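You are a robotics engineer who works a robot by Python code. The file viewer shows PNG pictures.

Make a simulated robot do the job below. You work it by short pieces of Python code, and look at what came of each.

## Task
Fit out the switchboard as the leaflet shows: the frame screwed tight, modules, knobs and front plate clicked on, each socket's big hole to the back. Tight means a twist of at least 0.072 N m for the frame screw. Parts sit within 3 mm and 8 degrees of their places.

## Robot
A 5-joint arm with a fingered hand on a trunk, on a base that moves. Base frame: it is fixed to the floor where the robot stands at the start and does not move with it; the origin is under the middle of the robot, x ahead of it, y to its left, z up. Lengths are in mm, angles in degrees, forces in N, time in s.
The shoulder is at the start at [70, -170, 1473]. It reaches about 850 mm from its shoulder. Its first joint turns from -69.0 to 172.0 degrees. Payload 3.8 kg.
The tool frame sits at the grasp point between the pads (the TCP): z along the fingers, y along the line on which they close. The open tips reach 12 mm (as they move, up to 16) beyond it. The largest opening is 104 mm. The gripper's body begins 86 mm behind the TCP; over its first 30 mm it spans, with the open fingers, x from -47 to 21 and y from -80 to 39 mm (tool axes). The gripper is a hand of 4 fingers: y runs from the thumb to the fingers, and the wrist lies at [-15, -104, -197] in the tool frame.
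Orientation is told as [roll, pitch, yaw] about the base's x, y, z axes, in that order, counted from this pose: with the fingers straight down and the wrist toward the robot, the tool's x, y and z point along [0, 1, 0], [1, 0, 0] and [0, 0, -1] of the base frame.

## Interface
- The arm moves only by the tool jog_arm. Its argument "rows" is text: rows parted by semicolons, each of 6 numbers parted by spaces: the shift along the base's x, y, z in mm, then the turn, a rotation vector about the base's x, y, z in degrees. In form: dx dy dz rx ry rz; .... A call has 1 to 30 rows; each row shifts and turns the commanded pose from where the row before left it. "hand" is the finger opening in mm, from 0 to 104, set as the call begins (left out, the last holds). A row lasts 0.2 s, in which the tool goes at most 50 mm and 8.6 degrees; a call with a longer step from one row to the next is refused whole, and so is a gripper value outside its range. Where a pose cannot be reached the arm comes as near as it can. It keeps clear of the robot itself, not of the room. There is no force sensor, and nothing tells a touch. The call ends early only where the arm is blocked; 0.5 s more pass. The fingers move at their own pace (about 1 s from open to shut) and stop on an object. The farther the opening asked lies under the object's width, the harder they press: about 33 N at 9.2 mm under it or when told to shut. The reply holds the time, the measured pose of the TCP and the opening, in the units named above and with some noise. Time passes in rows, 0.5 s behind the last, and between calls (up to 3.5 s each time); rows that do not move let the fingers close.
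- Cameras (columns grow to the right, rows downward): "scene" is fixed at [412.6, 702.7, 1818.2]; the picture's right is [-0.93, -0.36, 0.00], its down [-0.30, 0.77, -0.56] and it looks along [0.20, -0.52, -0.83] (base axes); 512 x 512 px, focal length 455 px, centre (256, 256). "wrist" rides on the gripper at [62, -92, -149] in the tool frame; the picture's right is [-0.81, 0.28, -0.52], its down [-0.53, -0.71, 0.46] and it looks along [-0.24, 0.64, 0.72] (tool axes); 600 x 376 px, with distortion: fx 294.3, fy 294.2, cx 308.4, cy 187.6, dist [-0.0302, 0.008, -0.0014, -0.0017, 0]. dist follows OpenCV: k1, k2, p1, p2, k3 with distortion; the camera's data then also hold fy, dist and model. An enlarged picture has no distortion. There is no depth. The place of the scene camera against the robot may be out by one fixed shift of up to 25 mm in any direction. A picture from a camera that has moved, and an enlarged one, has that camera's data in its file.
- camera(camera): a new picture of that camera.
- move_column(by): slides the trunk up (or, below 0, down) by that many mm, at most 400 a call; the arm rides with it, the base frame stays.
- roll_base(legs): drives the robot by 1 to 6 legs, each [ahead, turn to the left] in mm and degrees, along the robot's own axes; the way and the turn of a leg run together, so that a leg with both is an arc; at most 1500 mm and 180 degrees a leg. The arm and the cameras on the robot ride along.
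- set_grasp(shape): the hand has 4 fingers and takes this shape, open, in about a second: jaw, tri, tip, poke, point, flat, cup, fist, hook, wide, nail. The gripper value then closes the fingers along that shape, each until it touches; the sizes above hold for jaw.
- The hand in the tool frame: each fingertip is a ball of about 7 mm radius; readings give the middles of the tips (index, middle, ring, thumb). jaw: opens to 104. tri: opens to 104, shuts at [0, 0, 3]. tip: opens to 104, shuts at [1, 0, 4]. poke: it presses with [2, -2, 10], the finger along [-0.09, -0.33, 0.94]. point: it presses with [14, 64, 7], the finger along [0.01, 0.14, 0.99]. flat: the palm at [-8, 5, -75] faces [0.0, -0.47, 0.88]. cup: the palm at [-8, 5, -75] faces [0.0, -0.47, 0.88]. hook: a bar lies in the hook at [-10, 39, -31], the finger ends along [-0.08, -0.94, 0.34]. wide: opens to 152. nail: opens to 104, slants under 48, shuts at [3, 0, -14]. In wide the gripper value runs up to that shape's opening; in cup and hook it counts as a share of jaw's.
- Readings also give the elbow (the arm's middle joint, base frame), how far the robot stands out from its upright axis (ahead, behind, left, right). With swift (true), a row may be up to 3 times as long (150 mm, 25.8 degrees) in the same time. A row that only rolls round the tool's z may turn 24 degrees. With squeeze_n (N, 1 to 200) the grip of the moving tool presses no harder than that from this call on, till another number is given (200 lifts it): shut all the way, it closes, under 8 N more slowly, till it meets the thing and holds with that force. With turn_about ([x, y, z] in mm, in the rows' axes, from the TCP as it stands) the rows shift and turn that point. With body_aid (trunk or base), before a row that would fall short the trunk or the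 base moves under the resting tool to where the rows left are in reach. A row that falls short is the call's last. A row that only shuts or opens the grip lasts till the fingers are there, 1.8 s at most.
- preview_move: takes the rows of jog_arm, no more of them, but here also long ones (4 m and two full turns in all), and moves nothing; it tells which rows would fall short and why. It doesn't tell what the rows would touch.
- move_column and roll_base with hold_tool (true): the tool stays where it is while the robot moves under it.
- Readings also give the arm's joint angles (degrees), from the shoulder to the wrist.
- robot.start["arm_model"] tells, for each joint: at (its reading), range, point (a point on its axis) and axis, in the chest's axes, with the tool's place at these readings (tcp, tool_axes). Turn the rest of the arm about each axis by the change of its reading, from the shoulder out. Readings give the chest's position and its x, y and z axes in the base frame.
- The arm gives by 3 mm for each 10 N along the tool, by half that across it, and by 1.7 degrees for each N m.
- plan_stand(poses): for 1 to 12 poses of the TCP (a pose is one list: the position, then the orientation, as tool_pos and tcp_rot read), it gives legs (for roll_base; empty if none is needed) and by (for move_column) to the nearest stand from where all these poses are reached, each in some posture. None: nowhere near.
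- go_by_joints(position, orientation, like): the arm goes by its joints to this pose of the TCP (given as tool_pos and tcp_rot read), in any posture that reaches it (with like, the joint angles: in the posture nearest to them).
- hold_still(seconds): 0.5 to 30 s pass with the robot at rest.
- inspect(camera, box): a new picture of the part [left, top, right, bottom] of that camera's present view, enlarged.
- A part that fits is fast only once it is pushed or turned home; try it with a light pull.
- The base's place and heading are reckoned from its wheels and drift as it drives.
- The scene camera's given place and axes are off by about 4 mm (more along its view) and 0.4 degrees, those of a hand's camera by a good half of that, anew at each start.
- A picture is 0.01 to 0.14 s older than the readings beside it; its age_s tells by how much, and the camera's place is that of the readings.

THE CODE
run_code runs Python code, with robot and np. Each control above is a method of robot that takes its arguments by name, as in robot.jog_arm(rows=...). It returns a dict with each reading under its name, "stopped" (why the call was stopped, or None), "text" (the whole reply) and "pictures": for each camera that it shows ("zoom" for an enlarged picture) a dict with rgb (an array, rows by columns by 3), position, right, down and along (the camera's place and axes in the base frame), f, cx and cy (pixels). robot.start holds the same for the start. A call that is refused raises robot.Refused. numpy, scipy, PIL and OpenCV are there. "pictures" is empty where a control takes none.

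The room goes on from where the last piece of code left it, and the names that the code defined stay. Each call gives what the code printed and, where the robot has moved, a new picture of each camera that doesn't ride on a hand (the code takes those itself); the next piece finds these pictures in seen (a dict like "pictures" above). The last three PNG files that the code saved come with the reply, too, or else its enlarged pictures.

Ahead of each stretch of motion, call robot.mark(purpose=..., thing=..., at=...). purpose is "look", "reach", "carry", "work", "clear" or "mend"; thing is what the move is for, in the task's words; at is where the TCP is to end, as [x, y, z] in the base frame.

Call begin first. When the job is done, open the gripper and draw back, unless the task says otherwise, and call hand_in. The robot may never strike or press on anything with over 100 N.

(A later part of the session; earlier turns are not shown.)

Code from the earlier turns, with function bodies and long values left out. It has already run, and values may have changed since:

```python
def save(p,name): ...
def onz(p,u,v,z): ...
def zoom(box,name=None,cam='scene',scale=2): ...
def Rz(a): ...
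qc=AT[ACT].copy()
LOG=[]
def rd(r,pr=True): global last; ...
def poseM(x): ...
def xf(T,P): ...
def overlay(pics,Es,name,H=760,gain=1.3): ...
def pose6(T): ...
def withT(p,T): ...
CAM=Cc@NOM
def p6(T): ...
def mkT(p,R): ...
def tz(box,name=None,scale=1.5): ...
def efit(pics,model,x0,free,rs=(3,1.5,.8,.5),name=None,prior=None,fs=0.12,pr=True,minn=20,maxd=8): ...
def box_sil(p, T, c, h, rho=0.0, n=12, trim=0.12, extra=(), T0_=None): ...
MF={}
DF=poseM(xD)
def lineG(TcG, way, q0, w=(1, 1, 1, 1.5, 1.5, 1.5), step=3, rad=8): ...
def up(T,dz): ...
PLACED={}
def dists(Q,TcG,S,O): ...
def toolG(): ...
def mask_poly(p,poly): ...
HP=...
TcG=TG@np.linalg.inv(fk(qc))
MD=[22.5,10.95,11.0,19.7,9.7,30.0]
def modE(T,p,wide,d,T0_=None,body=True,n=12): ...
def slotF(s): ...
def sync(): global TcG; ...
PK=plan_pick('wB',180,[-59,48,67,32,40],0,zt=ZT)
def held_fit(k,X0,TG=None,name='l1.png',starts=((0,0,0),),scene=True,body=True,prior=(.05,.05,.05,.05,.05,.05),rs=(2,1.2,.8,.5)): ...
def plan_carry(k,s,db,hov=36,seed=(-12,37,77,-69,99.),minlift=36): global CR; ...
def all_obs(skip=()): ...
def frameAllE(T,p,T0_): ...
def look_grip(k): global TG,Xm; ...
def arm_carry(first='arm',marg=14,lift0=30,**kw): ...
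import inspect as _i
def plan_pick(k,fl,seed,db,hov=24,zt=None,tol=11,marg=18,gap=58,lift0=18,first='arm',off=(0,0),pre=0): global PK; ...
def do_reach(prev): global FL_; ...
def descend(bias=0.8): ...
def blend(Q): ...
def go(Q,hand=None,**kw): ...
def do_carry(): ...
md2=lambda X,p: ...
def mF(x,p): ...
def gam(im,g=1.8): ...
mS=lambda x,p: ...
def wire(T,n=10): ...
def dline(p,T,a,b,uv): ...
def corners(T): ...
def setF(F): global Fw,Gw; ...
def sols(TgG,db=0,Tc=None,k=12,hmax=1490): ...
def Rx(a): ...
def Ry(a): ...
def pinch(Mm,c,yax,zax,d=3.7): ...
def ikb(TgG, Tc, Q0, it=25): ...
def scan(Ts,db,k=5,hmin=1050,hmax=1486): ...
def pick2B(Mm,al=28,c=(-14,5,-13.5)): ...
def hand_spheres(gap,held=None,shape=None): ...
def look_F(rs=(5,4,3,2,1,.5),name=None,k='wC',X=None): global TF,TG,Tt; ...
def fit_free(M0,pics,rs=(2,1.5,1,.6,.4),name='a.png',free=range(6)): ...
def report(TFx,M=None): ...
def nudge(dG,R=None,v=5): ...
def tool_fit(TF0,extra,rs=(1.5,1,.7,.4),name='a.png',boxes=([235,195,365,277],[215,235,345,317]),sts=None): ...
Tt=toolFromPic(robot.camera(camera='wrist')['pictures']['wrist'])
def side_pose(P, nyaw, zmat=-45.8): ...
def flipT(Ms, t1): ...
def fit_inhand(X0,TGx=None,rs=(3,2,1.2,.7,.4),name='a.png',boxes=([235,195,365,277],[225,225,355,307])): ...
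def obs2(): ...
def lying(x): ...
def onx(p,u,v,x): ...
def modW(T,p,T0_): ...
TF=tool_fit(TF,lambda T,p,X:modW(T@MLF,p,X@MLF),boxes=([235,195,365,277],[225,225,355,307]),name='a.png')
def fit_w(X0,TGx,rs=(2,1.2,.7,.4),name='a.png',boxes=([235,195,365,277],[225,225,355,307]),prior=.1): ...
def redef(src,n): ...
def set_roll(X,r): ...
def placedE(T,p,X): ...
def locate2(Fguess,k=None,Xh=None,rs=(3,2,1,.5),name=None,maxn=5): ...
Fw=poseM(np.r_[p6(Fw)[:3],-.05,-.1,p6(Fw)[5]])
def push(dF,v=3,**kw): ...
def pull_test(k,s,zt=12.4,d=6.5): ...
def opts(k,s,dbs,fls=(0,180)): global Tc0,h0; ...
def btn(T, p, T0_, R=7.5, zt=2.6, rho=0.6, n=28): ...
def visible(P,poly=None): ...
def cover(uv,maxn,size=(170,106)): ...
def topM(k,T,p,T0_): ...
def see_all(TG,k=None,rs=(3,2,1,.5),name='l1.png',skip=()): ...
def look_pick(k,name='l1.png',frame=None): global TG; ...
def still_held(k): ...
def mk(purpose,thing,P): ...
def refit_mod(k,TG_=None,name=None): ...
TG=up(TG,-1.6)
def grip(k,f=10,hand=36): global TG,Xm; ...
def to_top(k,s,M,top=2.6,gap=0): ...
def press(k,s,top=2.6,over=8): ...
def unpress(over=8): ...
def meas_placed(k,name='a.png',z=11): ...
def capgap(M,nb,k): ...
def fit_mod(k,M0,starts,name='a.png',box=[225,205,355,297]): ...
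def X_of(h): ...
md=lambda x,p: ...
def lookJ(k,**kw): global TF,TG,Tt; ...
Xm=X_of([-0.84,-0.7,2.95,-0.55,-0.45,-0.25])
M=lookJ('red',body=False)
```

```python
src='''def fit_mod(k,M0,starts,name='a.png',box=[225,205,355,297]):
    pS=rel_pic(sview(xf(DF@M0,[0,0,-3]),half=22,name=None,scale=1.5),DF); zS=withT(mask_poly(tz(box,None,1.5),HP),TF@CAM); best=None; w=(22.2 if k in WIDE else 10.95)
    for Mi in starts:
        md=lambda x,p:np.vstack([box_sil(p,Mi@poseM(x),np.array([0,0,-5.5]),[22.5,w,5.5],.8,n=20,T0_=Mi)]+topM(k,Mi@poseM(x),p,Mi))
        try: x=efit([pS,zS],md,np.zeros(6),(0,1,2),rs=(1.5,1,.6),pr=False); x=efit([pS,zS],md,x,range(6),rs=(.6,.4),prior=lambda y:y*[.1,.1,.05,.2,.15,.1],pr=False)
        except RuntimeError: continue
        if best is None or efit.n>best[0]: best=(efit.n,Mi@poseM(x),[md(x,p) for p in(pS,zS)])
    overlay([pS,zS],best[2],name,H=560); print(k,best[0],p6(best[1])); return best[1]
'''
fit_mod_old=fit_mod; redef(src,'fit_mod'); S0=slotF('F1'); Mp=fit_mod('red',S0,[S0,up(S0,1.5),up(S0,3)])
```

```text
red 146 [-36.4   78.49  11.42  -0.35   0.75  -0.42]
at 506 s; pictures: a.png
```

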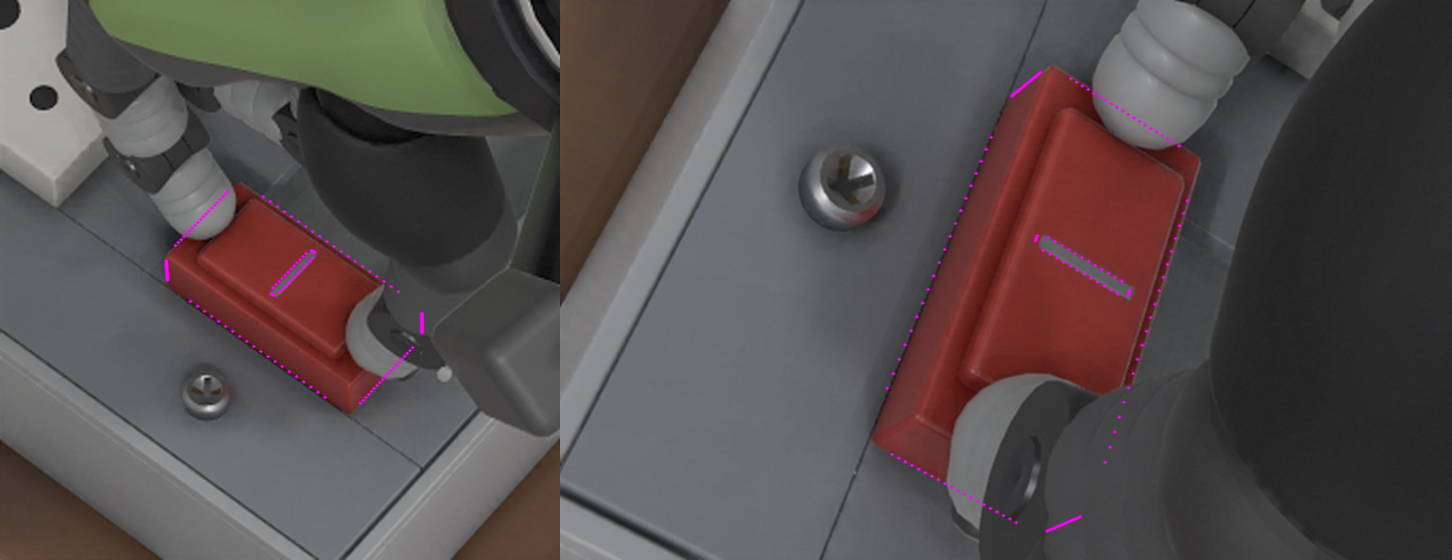

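```python
PLACED['red']=slotF('F1'); frameAllE.c.clear()
opts('yel','F2',[-260,-240,-220,-200,-150,-100,-50,-30,0],fls=(0,180))
plan_pick('yel',0,[-49,48,114,-78,126],-235,first='arm',pre=40,marg=22)
```

```text
-260 [-43  46 111 -78 121] h1379 m22 | - | -
-240 [-48  48 113 -77 125] h1374 m18 | - | -
-220 [-53  51 115 -76 130] h1365 m12 | - | -
-200 [-60  55 118 -75 137] h1353 m6 | - | -
-150 - | - | -
-100 - | - | [   9   38  102 -111   86] h1248 m3
-50 - | - | [  -3   37  102 -100   94] h1325 m14
-30 - | - | [ -7  37 102 -97  96] h1345 m17
0 - | - | [-13  38 102 -93 100] h1368 m21
[ -9.  37. 100. -94.  97.] [-40.  76.  61.] [ 0.2  0.8 -3. ]
[-14.  39. 104. -93. 100.] [-40.  51.  58.] [ 0.4 -0.4 -2.2]
[-20.  40. 107. -92. 104.] [-40.  26.  57.] [ 0.6 -1.4 -1.2]
[-26.  43. 110. -90. 107.] [-40.   1.  55.] [ 0.7 -2.1 -0.4]
[-32.  45. 113. -88. 111.] [-40. -24.  53.] [ 0.8 -2.4  0.2]
[-37.  47. 115. -86. 116.] [-40. -50.  51.] [ 0.8 -2.5  0.5]
[-43.  49. 116. -84. 121.] [-40. -76.  50.] [ 0.7 -2.4  0.3]
[-48.  51. 117. -82. 126.] [ -40. -101.   48.] [ 0.7 -2.  -0.5]
[-53.  53. 118. -80. 131.] [ -39. -126.   47.] [ 0.8 -1.6 -2. ]
[-53.  53. 118. -80. 131.] [ -39. -126.   47.] [ 0.8 -1.6 -2. ]
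{'box': 29, 'pwC': 28, 'pblk': 26, 'pgrn': 24}
roll {'box': 29}
down {'yel': 10, 'ora': 21, 'ko': 25}
pre 40 post -40.6 ideal -0.6 pick [-49.  49. 113. -77. 126.] hover [-53.  53. 118. -80. 131.] [ -41.87 -360.61    6.47    0.81   -1.58   -2.03] grasp [ -41.53 -360.48  -17.19   -0.      0.     -2.51]
at 506 s; pictures: none, as the robot has not moved
```

```python
do_reach('red module')
meas_placed('red')
look_pick('yel')
```

```text
t 507.3 tcp [619.9, 205.1, 874.0] [0.1, 0.6, -17.0] gap 56.8 q [ -8.9  36.6 100.2 -94.3  97.2] base [81.8, -19.9, 75.2] chest [82.6, -18.4, 1372.0]  
t 508.4 tcp [620.0, 204.7, 914.1] [0.1, 0.6, -17.0] gap 57.2 q [ -8.8  36.7 100.2 -94.4  97.2] base [81.8, -19.9, 75.2] chest [84.3, -19.5, 1411.3]  
t 510.5 tcp [572.6, 8.1, 900.4] [0.6, -1.8, -15.8] gap 57.2 q [-52.9  53.  118.3 -80.2 130.8] base [81.8, -19.9, 75.2] chest [84.1, -19.6, 1411.3]  
   cmd [572.92   8.15 899.3    0.82  -1.84 -16.03] dq [ 0.06 -0.05  0.19 -0.38 -0.37]
t 512.4 tcp [513.1, -218.4, 899.4] [0.5, -1.8, -15.9] gap 57.2 q [-52.8  53.  118.3 -80.2 130.7] base [28.6, -248.4, 75.1] chest [23.7, -243.7, 1412.3]  
t 513.4 tcp [511.7, -219.1, 860.0] [0.5, -1.7, -15.9] gap 57.2 q [-52.6  52.6 117.9 -80.  130.3] base [28.6, -248.4, 75.1] chest [22.8, -247.6, 1373.6]  
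fit [-36.42  78.55  11.     0.     0.     0.24] n 114 inl 114 rms 0.096 sd [0.02 0.04 0.19]
['wD', 'wA', 'yel', 'blu'] fit [-1.72 -2.92  0.48 -0.08  0.03  0.12] [533, 529, 523]
read [ -41.53 -362.49    6.32    0.41   -1.56   -1.9 ] 
seen [ -39.81 -359.59    5.84    0.49   -1.59   -2.01] 
goal [ -41.53 -360.48  -17.19    0.      0.     -2.51]
at 513 s; pictures: scene, a.png, l1.png
```

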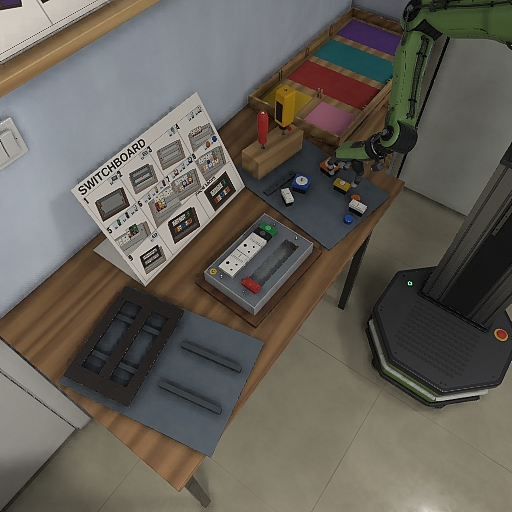

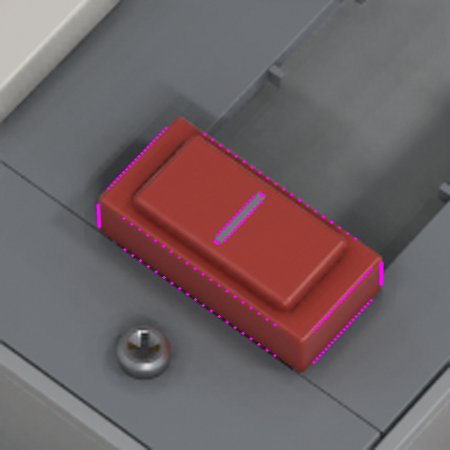

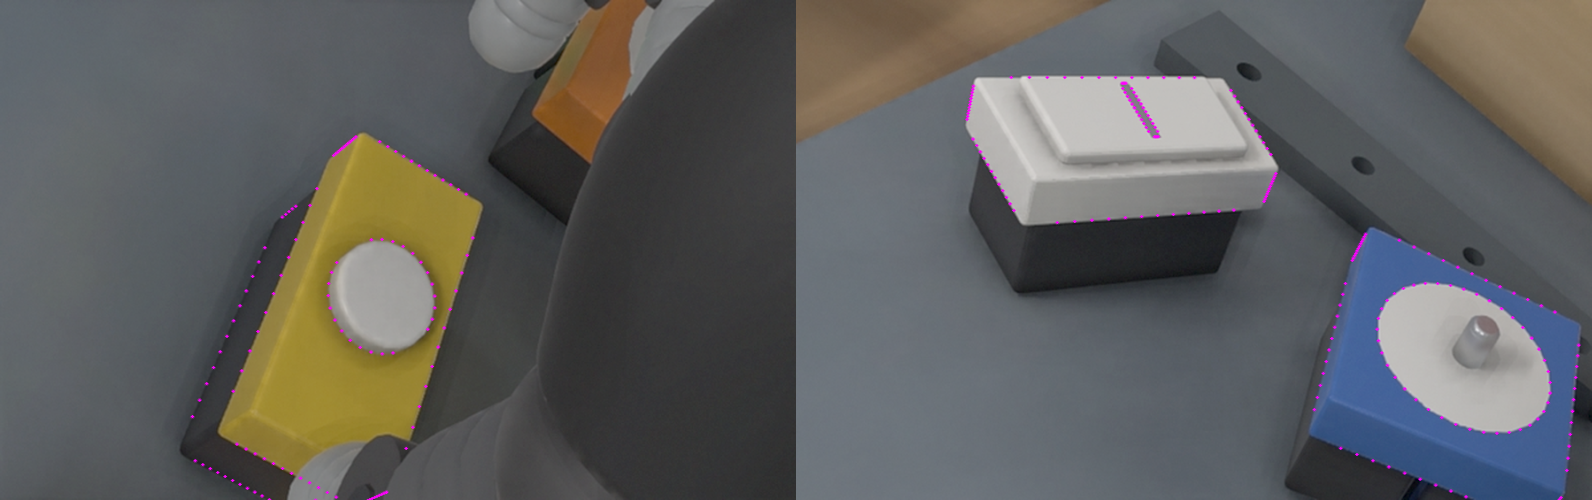

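```python
sync(); Qd=lineG(TcG,[up(PK['Tp'],-.8)],qc); D={j:round(float(v.min()),1) for j,v in dists(Qd,TcG,hand_spheres(58),all_obs(skip=('yel',))).items() if v.min()<30}; print(D)
if min(D.values())>4:
    descend(0.8); look_grip('yel')
```

```text
{'table': 15.8, 'wA': 27.0, 'ora': 14.4, 'ko': 3.3}
at 513 s; pictures: none, as the robot has not moved
```

```python
descend(0.5); look_grip('yel')
```

```text
end [ -41.48 -360.46  -17.64   -0.12    0.26   -2.58]
t 514.6 tcp [510.6, -218.8, 835.8] [-0.2, 0.0, -16.6] gap 57.2 q [-49.   48.  113.1 -77.1 125.5] base [28.6, -248.4, 75.1] chest [22.9, -247.9, 1373.6]  
   cmd [ 509.44 -221.53  836.86   -0.21    0.03  -16.5 ] dq [ 0.28 -0.19 -0.19 -0.07 -0.19]
['wD', 'wA', 'yel', 'blu'] fit [-0.46 -1.21 -0.54 -0.05 -0.02  0.16] [606, 606, 602]
read [ -41.96 -361.39  -18.73   -0.14    0.29   -2.53] 
seen [ -41.51 -360.17  -18.19   -0.1     0.31   -2.69] 
goal [ -41.53 -360.48  -17.19    0.      0.     -2.51]
n 96 sd [0.19 0.11 0.32 0.04 0.04 0.13]
by neighbours [-0.03 -0.31  2.59  0.09 -0.31  0.18] own [-0.01 -0.47  2.4   0.1  -0.3   0.36]
at 515 s; pictures: scene, l1.png
```

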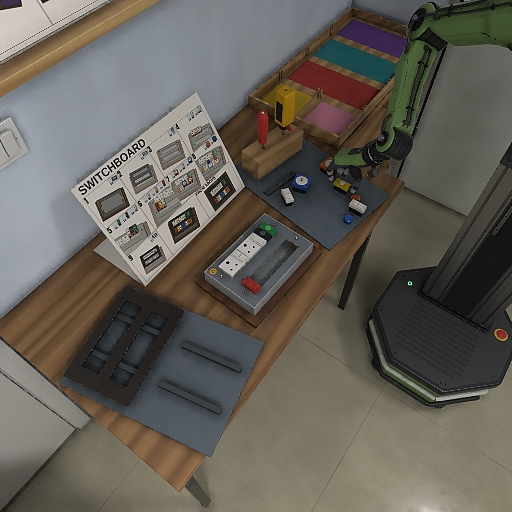

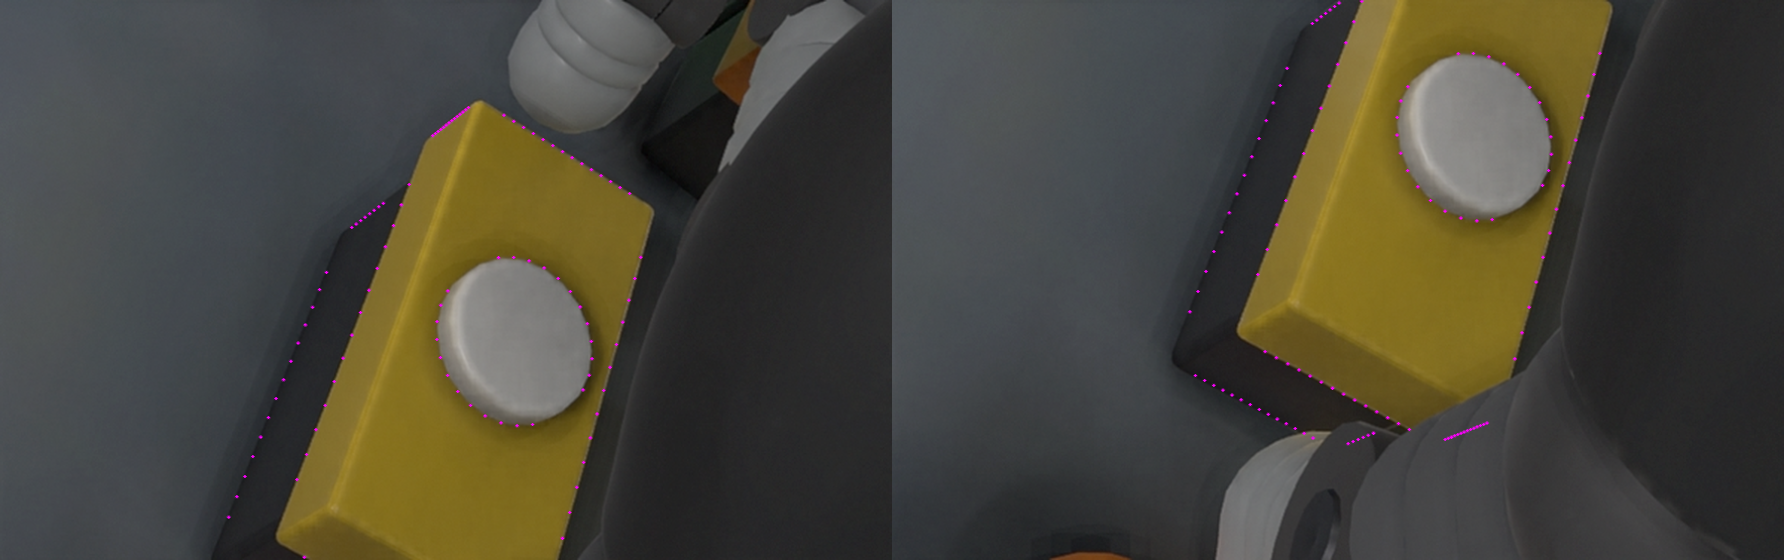

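```python
grip('yel')
plan_carry('yel','F2',225,minlift=46,seed=(-11,38,102,-94,99.))
arm_carry('arm',marg=20,lift0=46)
```

```text
t 516.2 tcp [510.8, -219.0, 836.0] [-0.2, 0.0, -16.6] gap 39.0 q [-49.   48.  113.2 -77.2 125.5] base [28.6, -248.4, 75.1] chest [23.0, -247.8, 1373.6]  
[[-0.6, 25.7, 4.3], [-7.7, -3.7, -53.3], [-25.2, -6.8, -61.2], [0.0, -28.4, 3.4]]
['wD', 'wA', 'blu'] fit [-0.56 -1.13  0.03 -0.14  0.16  0.14] [428, 427, 427]
n 189 sd [0.04 0.04 0.06 0.17 0.11 0.11]
in hand [-0.6  -0.32  3.4  -0.44 -0.06 -0.14] [ -42.47 -360.56  -15.21   -0.43    0.05   -2.83]
lift 46 then -38.1 h place 1358 [-12.  38. 105. -97.  99.] [-38.66  53.47  43.46   0.36  -0.87  -3.  ]
[-49.  48. 113. -77. 126.] [ -41. -360.   27.] [ 0.   0.1 -2.7]
[-45.  47. 113. -80. 122.] [ -41. -336.   34.] [ 0.1 -0.7 -1.6]
[-41.  46. 113. -83. 118.] [ -42. -311.   41.] [ 0.2 -1.4 -0.9]
[-36.  45. 113. -86. 115.] [ -42. -287.   47.] [ 0.3 -1.9 -0.6]
[-31.  44. 112. -88. 111.] [ -42. -263.   54.] [ 0.4 -2.2 -0.6]
[-26.  42. 111. -91. 108.] [ -42. -240.   61.] [ 0.4 -2.2 -1. ]
[-22.  41. 109. -93. 105.] [ -42. -217.   67.] [ 0.4 -2.  -1.6]
[-17.  40. 107. -95. 102.] [ -42. -194.   74.] [ 0.4 -1.5 -2.3]
[-12.  38. 105. -97.  99.] [ -42. -172.   81.] [ 0.4 -0.9 -3. ]
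[-12.  38. 105. -97.  99.] [ -42. -172.   81.] [ 0.4 -0.9 -3. ]
{}
roll {}
at 516 s; pictures: scene, l1.png
```

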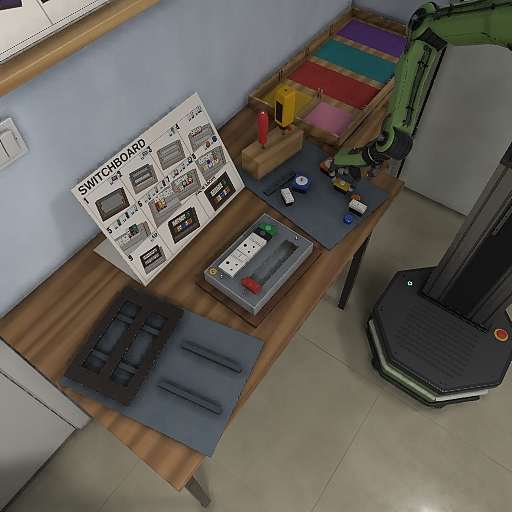

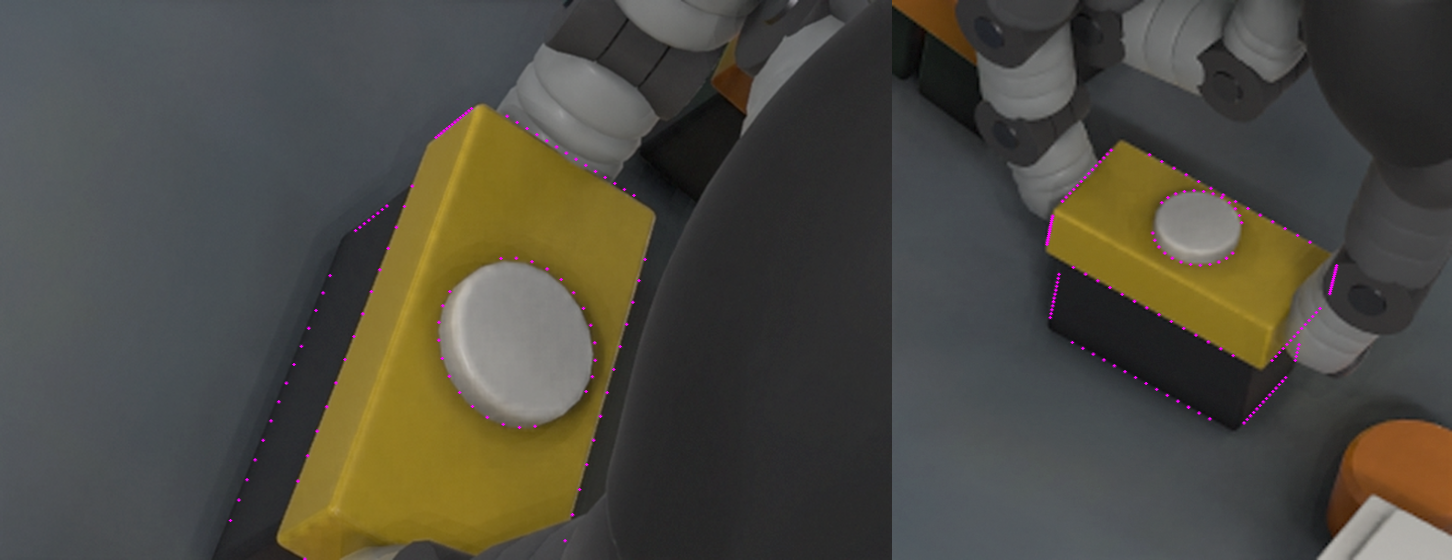

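```python
do_carry()
def look_arrive(k):
    global Tt,TF,TG,Xm
    Xm=held_fit(k,Xm,None,scene=False,name=None,prior=(.2,.2,.4,.1,.1,.05),rs=(1.2,.8,.6,.4)); Tt,F=locate2(Fw,k,Xm,rs=(5,4,3,2,1,.5)); TF=np.linalg.inv(F)@Tt; TG=DF@TF; return joint_place(k)
M=look_arrive('yel')
```

```text
t 517.3 tcp [510.6, -219.4, 882.2] [-0.1, -0.2, -16.6] gap 39.0 q [-49.8  48.8 114.1 -77.7 126.5] base [28.6, -248.4, 75.1] chest [23.5, -246.8, 1414.9]  
n 98 sd [0.18 0.13 0.34 0.35 0.19 0.13]
held [ 0.36 -0.14 -0.73  0.34  0.39  0.27]
t 519.8 tcp [555.3, -33.7, 929.8] [0.0, -0.8, -16.7] gap 35.8 q [-11.5  38.2 105.  -97.2  98.7] base [28.6, -248.4, 75.1] chest [23.2, -246.8, 1414.9]  
   cmd [554.63 -36.07 930.29   0.13  -0.97 -16.94] dq [ 0.22 -0.18 -0.07 -0.11 -0.37]
Traceback (most recent call last):
  File "code377", line 1, in <module>
    do_carry()
    ~~~~~~~~^^
  File "code323", line 2, in still_held
    X=held_fit(k,Xm,None,scene=False,prior=(.3,.3,.5,.3,.3,.1),name=None); d=p6(np.linalg.inv(Xm)@X); print('held',d)
TypeError: 'NoneType' object is not subscriptable
at 520 s; pictures: scene, 2663_zoom.png, 2667_zoom.png, 2668_zoom.png
```

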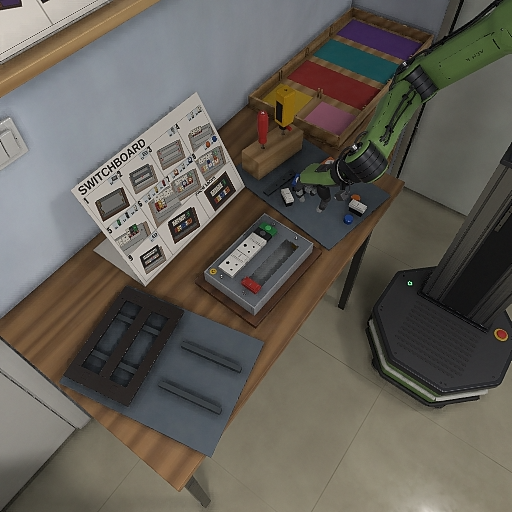

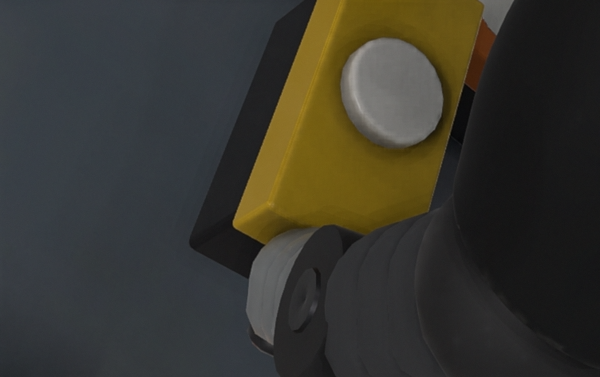

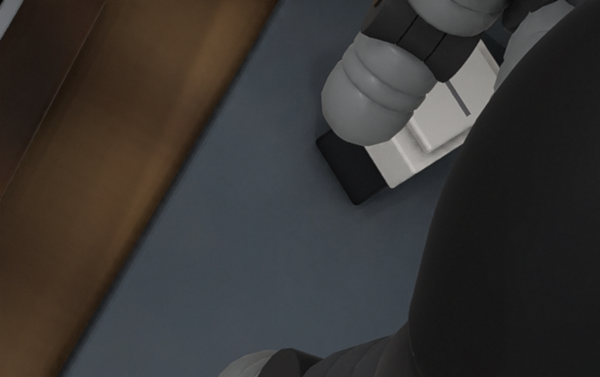

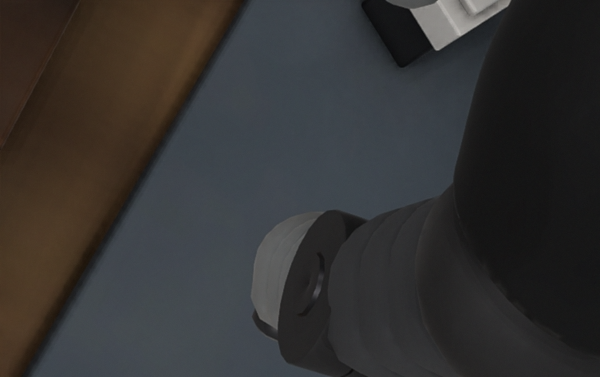

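```python
MEND=True
print(last['fingertips'])
p=zoom([280,130,410,260]); save(p,'a.png')
w=robot.camera(camera='wrist')['pictures']['wrist']; save(w,'b.png')
```

```text
[[0.3, 24.8, 3.8], [-7.9, -3.5, -47.2], [-24.5, -7.3, -55.2], [-0.6, -26.1, 3.6]]
at 520 s; pictures: a.png, b.png
```

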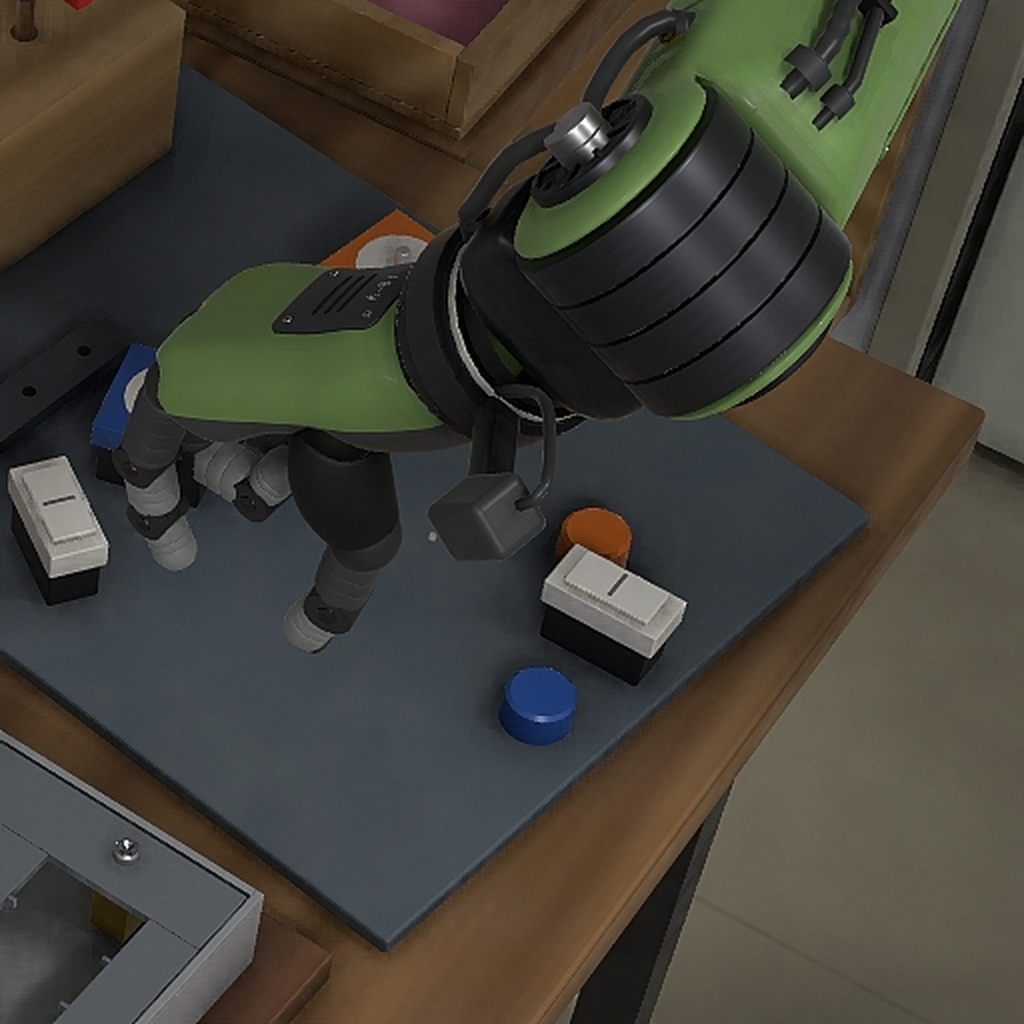

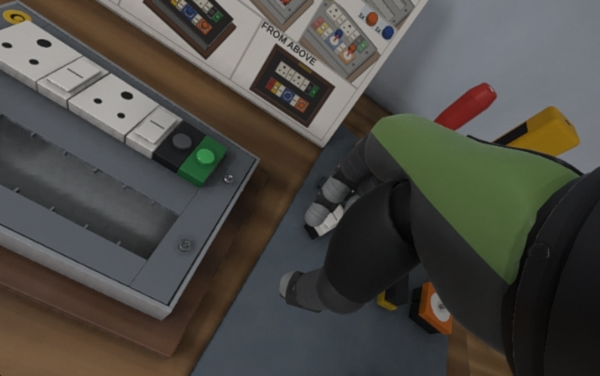

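```python
p=tz([340,255,480,343],None,2); save(p,'a.png')
Tr=toolG(); print(pose6(Tr))
```

```text
[ -44.84 -171.33   76.65    0.07   -0.58   -2.75]
at 520 s; pictures: a.png
```

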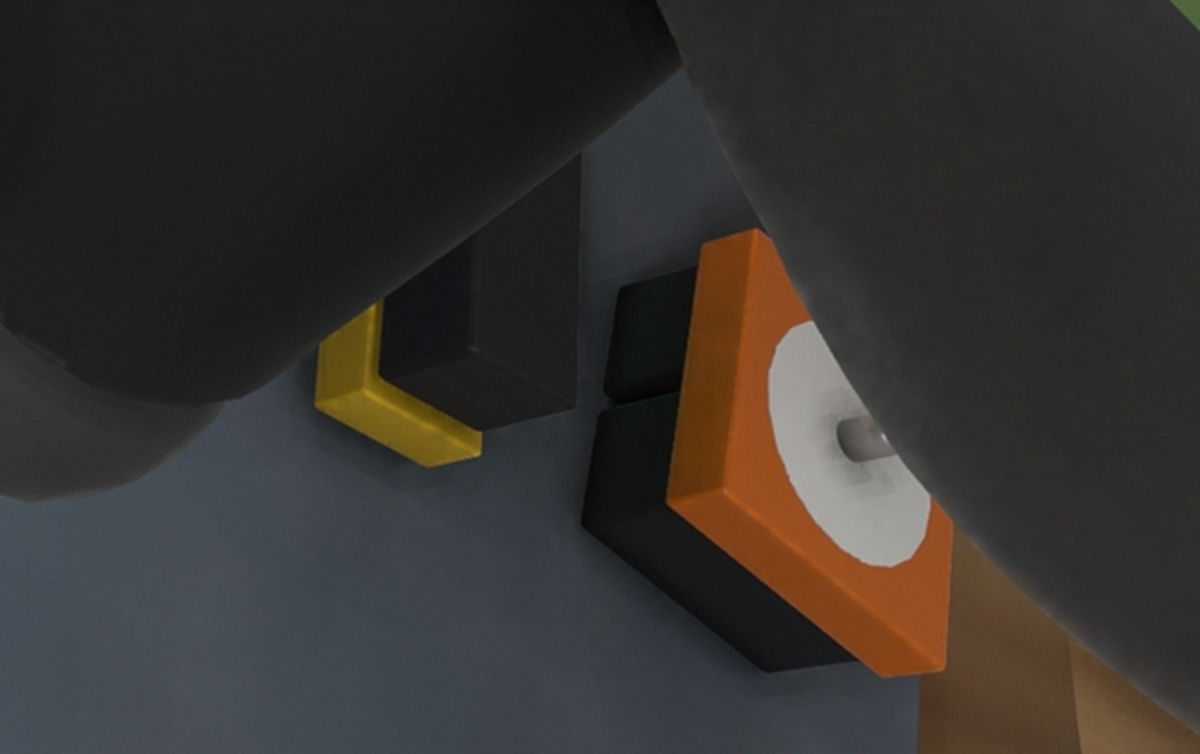

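```python
TG=see_all(toolG(),None,name='l1.png',skip=('yel',)); print(pose6(TG))
pw=withT(mask_poly(tz([350,262,470,338],None,2),HP),TG@CAM); save(pw,'b.png')
print(pw['rgb'].shape, MD)
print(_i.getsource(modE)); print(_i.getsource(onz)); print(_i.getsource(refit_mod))
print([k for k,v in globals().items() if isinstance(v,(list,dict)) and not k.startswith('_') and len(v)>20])
```

```text
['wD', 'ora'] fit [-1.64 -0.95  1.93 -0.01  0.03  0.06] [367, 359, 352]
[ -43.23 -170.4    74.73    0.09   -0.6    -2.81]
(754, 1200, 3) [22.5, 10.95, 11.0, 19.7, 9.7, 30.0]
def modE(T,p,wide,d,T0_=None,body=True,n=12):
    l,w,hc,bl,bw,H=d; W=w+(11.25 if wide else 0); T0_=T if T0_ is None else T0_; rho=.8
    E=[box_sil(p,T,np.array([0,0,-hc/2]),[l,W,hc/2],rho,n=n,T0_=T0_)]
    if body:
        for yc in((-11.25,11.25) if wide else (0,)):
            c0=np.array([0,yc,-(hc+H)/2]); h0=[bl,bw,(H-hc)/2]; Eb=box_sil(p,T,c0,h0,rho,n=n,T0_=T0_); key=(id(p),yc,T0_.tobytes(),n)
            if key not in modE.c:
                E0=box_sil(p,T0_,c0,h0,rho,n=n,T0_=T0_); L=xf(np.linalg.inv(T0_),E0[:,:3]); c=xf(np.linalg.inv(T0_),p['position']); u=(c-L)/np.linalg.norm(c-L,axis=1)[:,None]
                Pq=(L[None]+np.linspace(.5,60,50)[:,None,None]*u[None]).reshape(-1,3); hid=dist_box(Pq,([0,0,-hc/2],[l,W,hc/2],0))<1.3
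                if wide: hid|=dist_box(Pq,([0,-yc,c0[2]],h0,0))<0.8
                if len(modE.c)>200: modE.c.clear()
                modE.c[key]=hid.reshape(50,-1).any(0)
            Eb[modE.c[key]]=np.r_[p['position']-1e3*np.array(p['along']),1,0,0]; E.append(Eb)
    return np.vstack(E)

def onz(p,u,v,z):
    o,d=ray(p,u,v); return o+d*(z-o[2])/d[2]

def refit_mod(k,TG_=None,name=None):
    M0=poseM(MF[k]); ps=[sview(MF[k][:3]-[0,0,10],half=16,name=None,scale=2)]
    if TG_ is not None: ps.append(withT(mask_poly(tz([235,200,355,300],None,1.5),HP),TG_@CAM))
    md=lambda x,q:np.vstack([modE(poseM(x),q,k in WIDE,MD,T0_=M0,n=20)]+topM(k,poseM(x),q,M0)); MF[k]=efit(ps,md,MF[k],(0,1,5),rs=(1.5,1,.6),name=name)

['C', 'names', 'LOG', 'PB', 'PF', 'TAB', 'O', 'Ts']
at 520 s; pictures: l1.png, b.png
```

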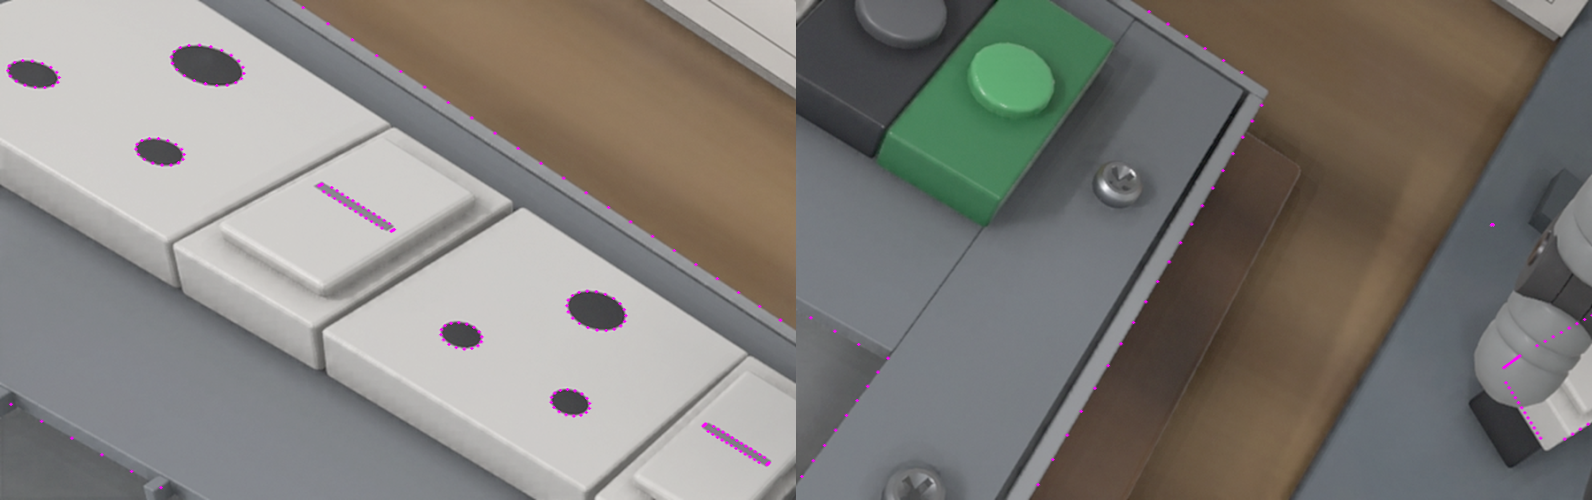

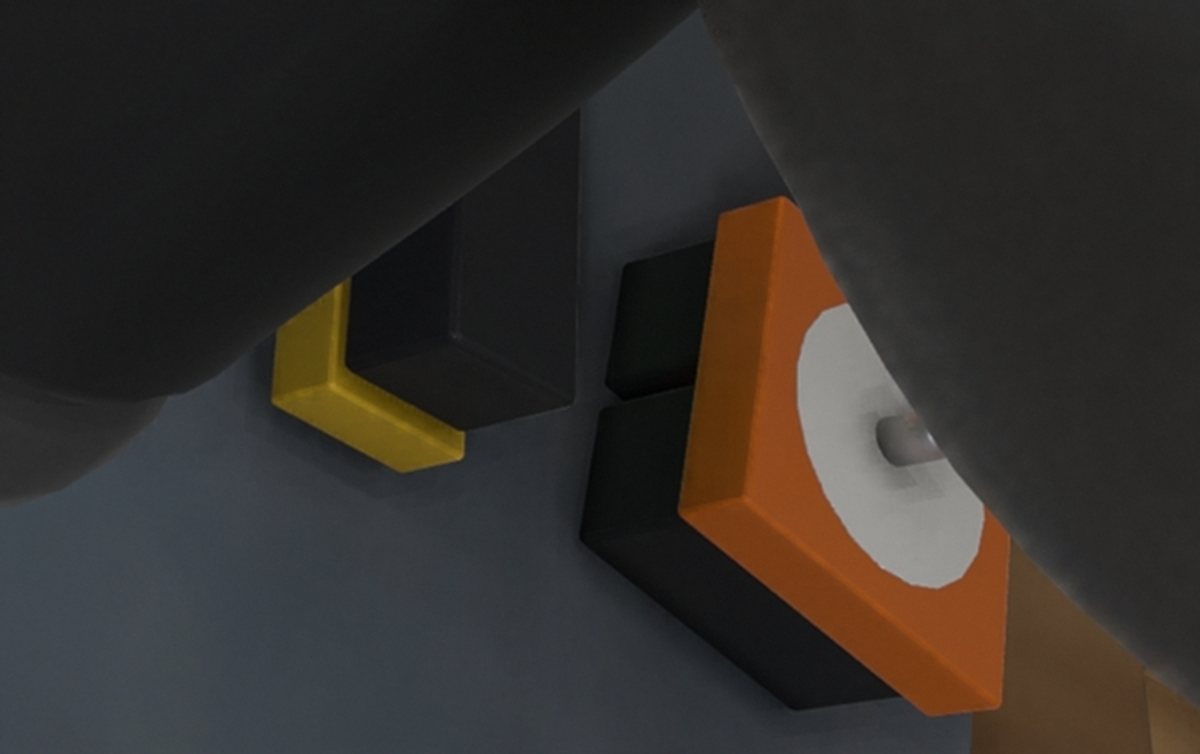

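```python
c=[onz(pw,272,402,-43.2),onz(pw,402,472,-43.2),onz(pw,333,384,-32.2),onz(pw,464,460,-32.2),onz(pw,455,336,-13.2),onz(pw,574,404,-13.2),onz(pw,580,110,-13.2)]
print(np.round(c,1))
a=c[6]-c[5]; yaw=np.degrees(np.arctan2(a[1],a[0])); ctr=(c[4]+c[5])/2+19.7*a/np.linalg.norm(a); print(yaw,ctr)
MY0=mkT(np.r_[ctr[:2],-43.2],Rz(yaw)@Rx(180))
md=lambda x,p:np.vstack([box_sil(p,MY0@poseM(x),np.array([0,0,-5.5]),[22.5,10.95,5.5],.8,n=24,T0_=MY0),box_sil(p,MY0@poseM(x),np.array([0,0,-20.5]),[19.7,9.7,9.5],.8,n=24,T0_=MY0)])
x=efit([pw],md,np.zeros(6),(0,1,5),rs=(2,1.5,1,.6)); MY=MY0@poseM(x); print(p6(MY))
Mo=poseM(MF['ora']); overlay([pw],[np.vstack([md(x,pw),modE(Mo,pw,True,MD)])],'a.png',H=750,gain=1.6)
print(type(LOG),len(LOG),LOG[-1] if isinstance(LOG,list) else list(LOG)[-5:])
```

```text
[[   3.6 -330.   -43.2]
 [   3.1 -351.2  -43.2]
 [   3.6 -329.6  -32.2]
 [   2.6 -350.7  -32.2]
 [   5.9 -330.3  -13.2]
 [   5.3 -349.   -13.2]
 [  42.7 -349.6  -13.2]]
-0.8366411952879317 [  25.28 -339.96  -13.2 ]
fit [0.05 0.64 0.   0.   0.   0.29] n 78 inl 77 rms 0.027 sd [0.02 0.06 0.3 ]
[  25.32 -340.6   -43.2   180.      0.     -1.13]
<class 'list'> 295 {'stopped': None, 'text': "clock: 519.8\ntool_pos: [555.3, -33.7, 929.8]\ntcp_rot: [0.0, -0.8, -16.7]\nfinger_gap: 35.8\nshape: tip\nfingertips: [[0.3, 24.8, 3.8], [-7.9, -3.5, -47.2], [-24.5, -7.3, -55.2], [-0.6, -26.1, 3.6]]\njoint angles: [-11.5, 38.2, 0.0, 105.0, 0.0, -97.2, 98.7]\nelbow: [400.6, -298.5, 1149.1]\njoints allow a turn about the tool's z of: [30.0, 0.0]\ntrunk travel left (down, up): [-870.0, 70.0]\nrobot x, y, heading: [28.6, -248.4, 75.1]\nstands out: [423.0, 272.0, 309.0, 509.0]\nchest position: [23.2, -246.8, 1414.9]\nchest axes: [[0.2544, 0.9671, 0.0], [-0.9671, 0.2544, 0.0002], [0.0002, 0.0, 1.0]]", 'clock':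 519.8, 'tool_pos': [555.3, -33.7, 929.8], 'tcp_rot': [0.0, -0.8, -16.7], 'finger_gap': 35.8, 'shape': 'tip', 'fingertips': [[0.3, 24.8, 3.8], [-7.9, -3.5, -47.2], [-24.5, -7.3, -55.2], [-0.6, -26.1, 3.6]], 'joint angles': [-11.5, 38.2, 0.0, 105.0, 0.0, -97.2, 98.7], 'elbow': [400.6, -298.5, 1149.1], "joints allow a turn about the tool's z of": [30.0, 0.0], 'trunk travel left (down, up)': [-870.0, 70.0], 'robot x, y, heading': [28.6, -248.4, 75.1], 'stands out': [423.0, 272.0, 309.0, 509.0], 'chest position': [23.2, -246.8, 1414.9], 'chest axes': [[0.2544, 0.9671, 0.0], [-0.9671, 0.2544, 0.0002], [0.0002, 0.0, 1.0]]}
at 520 s; pictures: a.png
```

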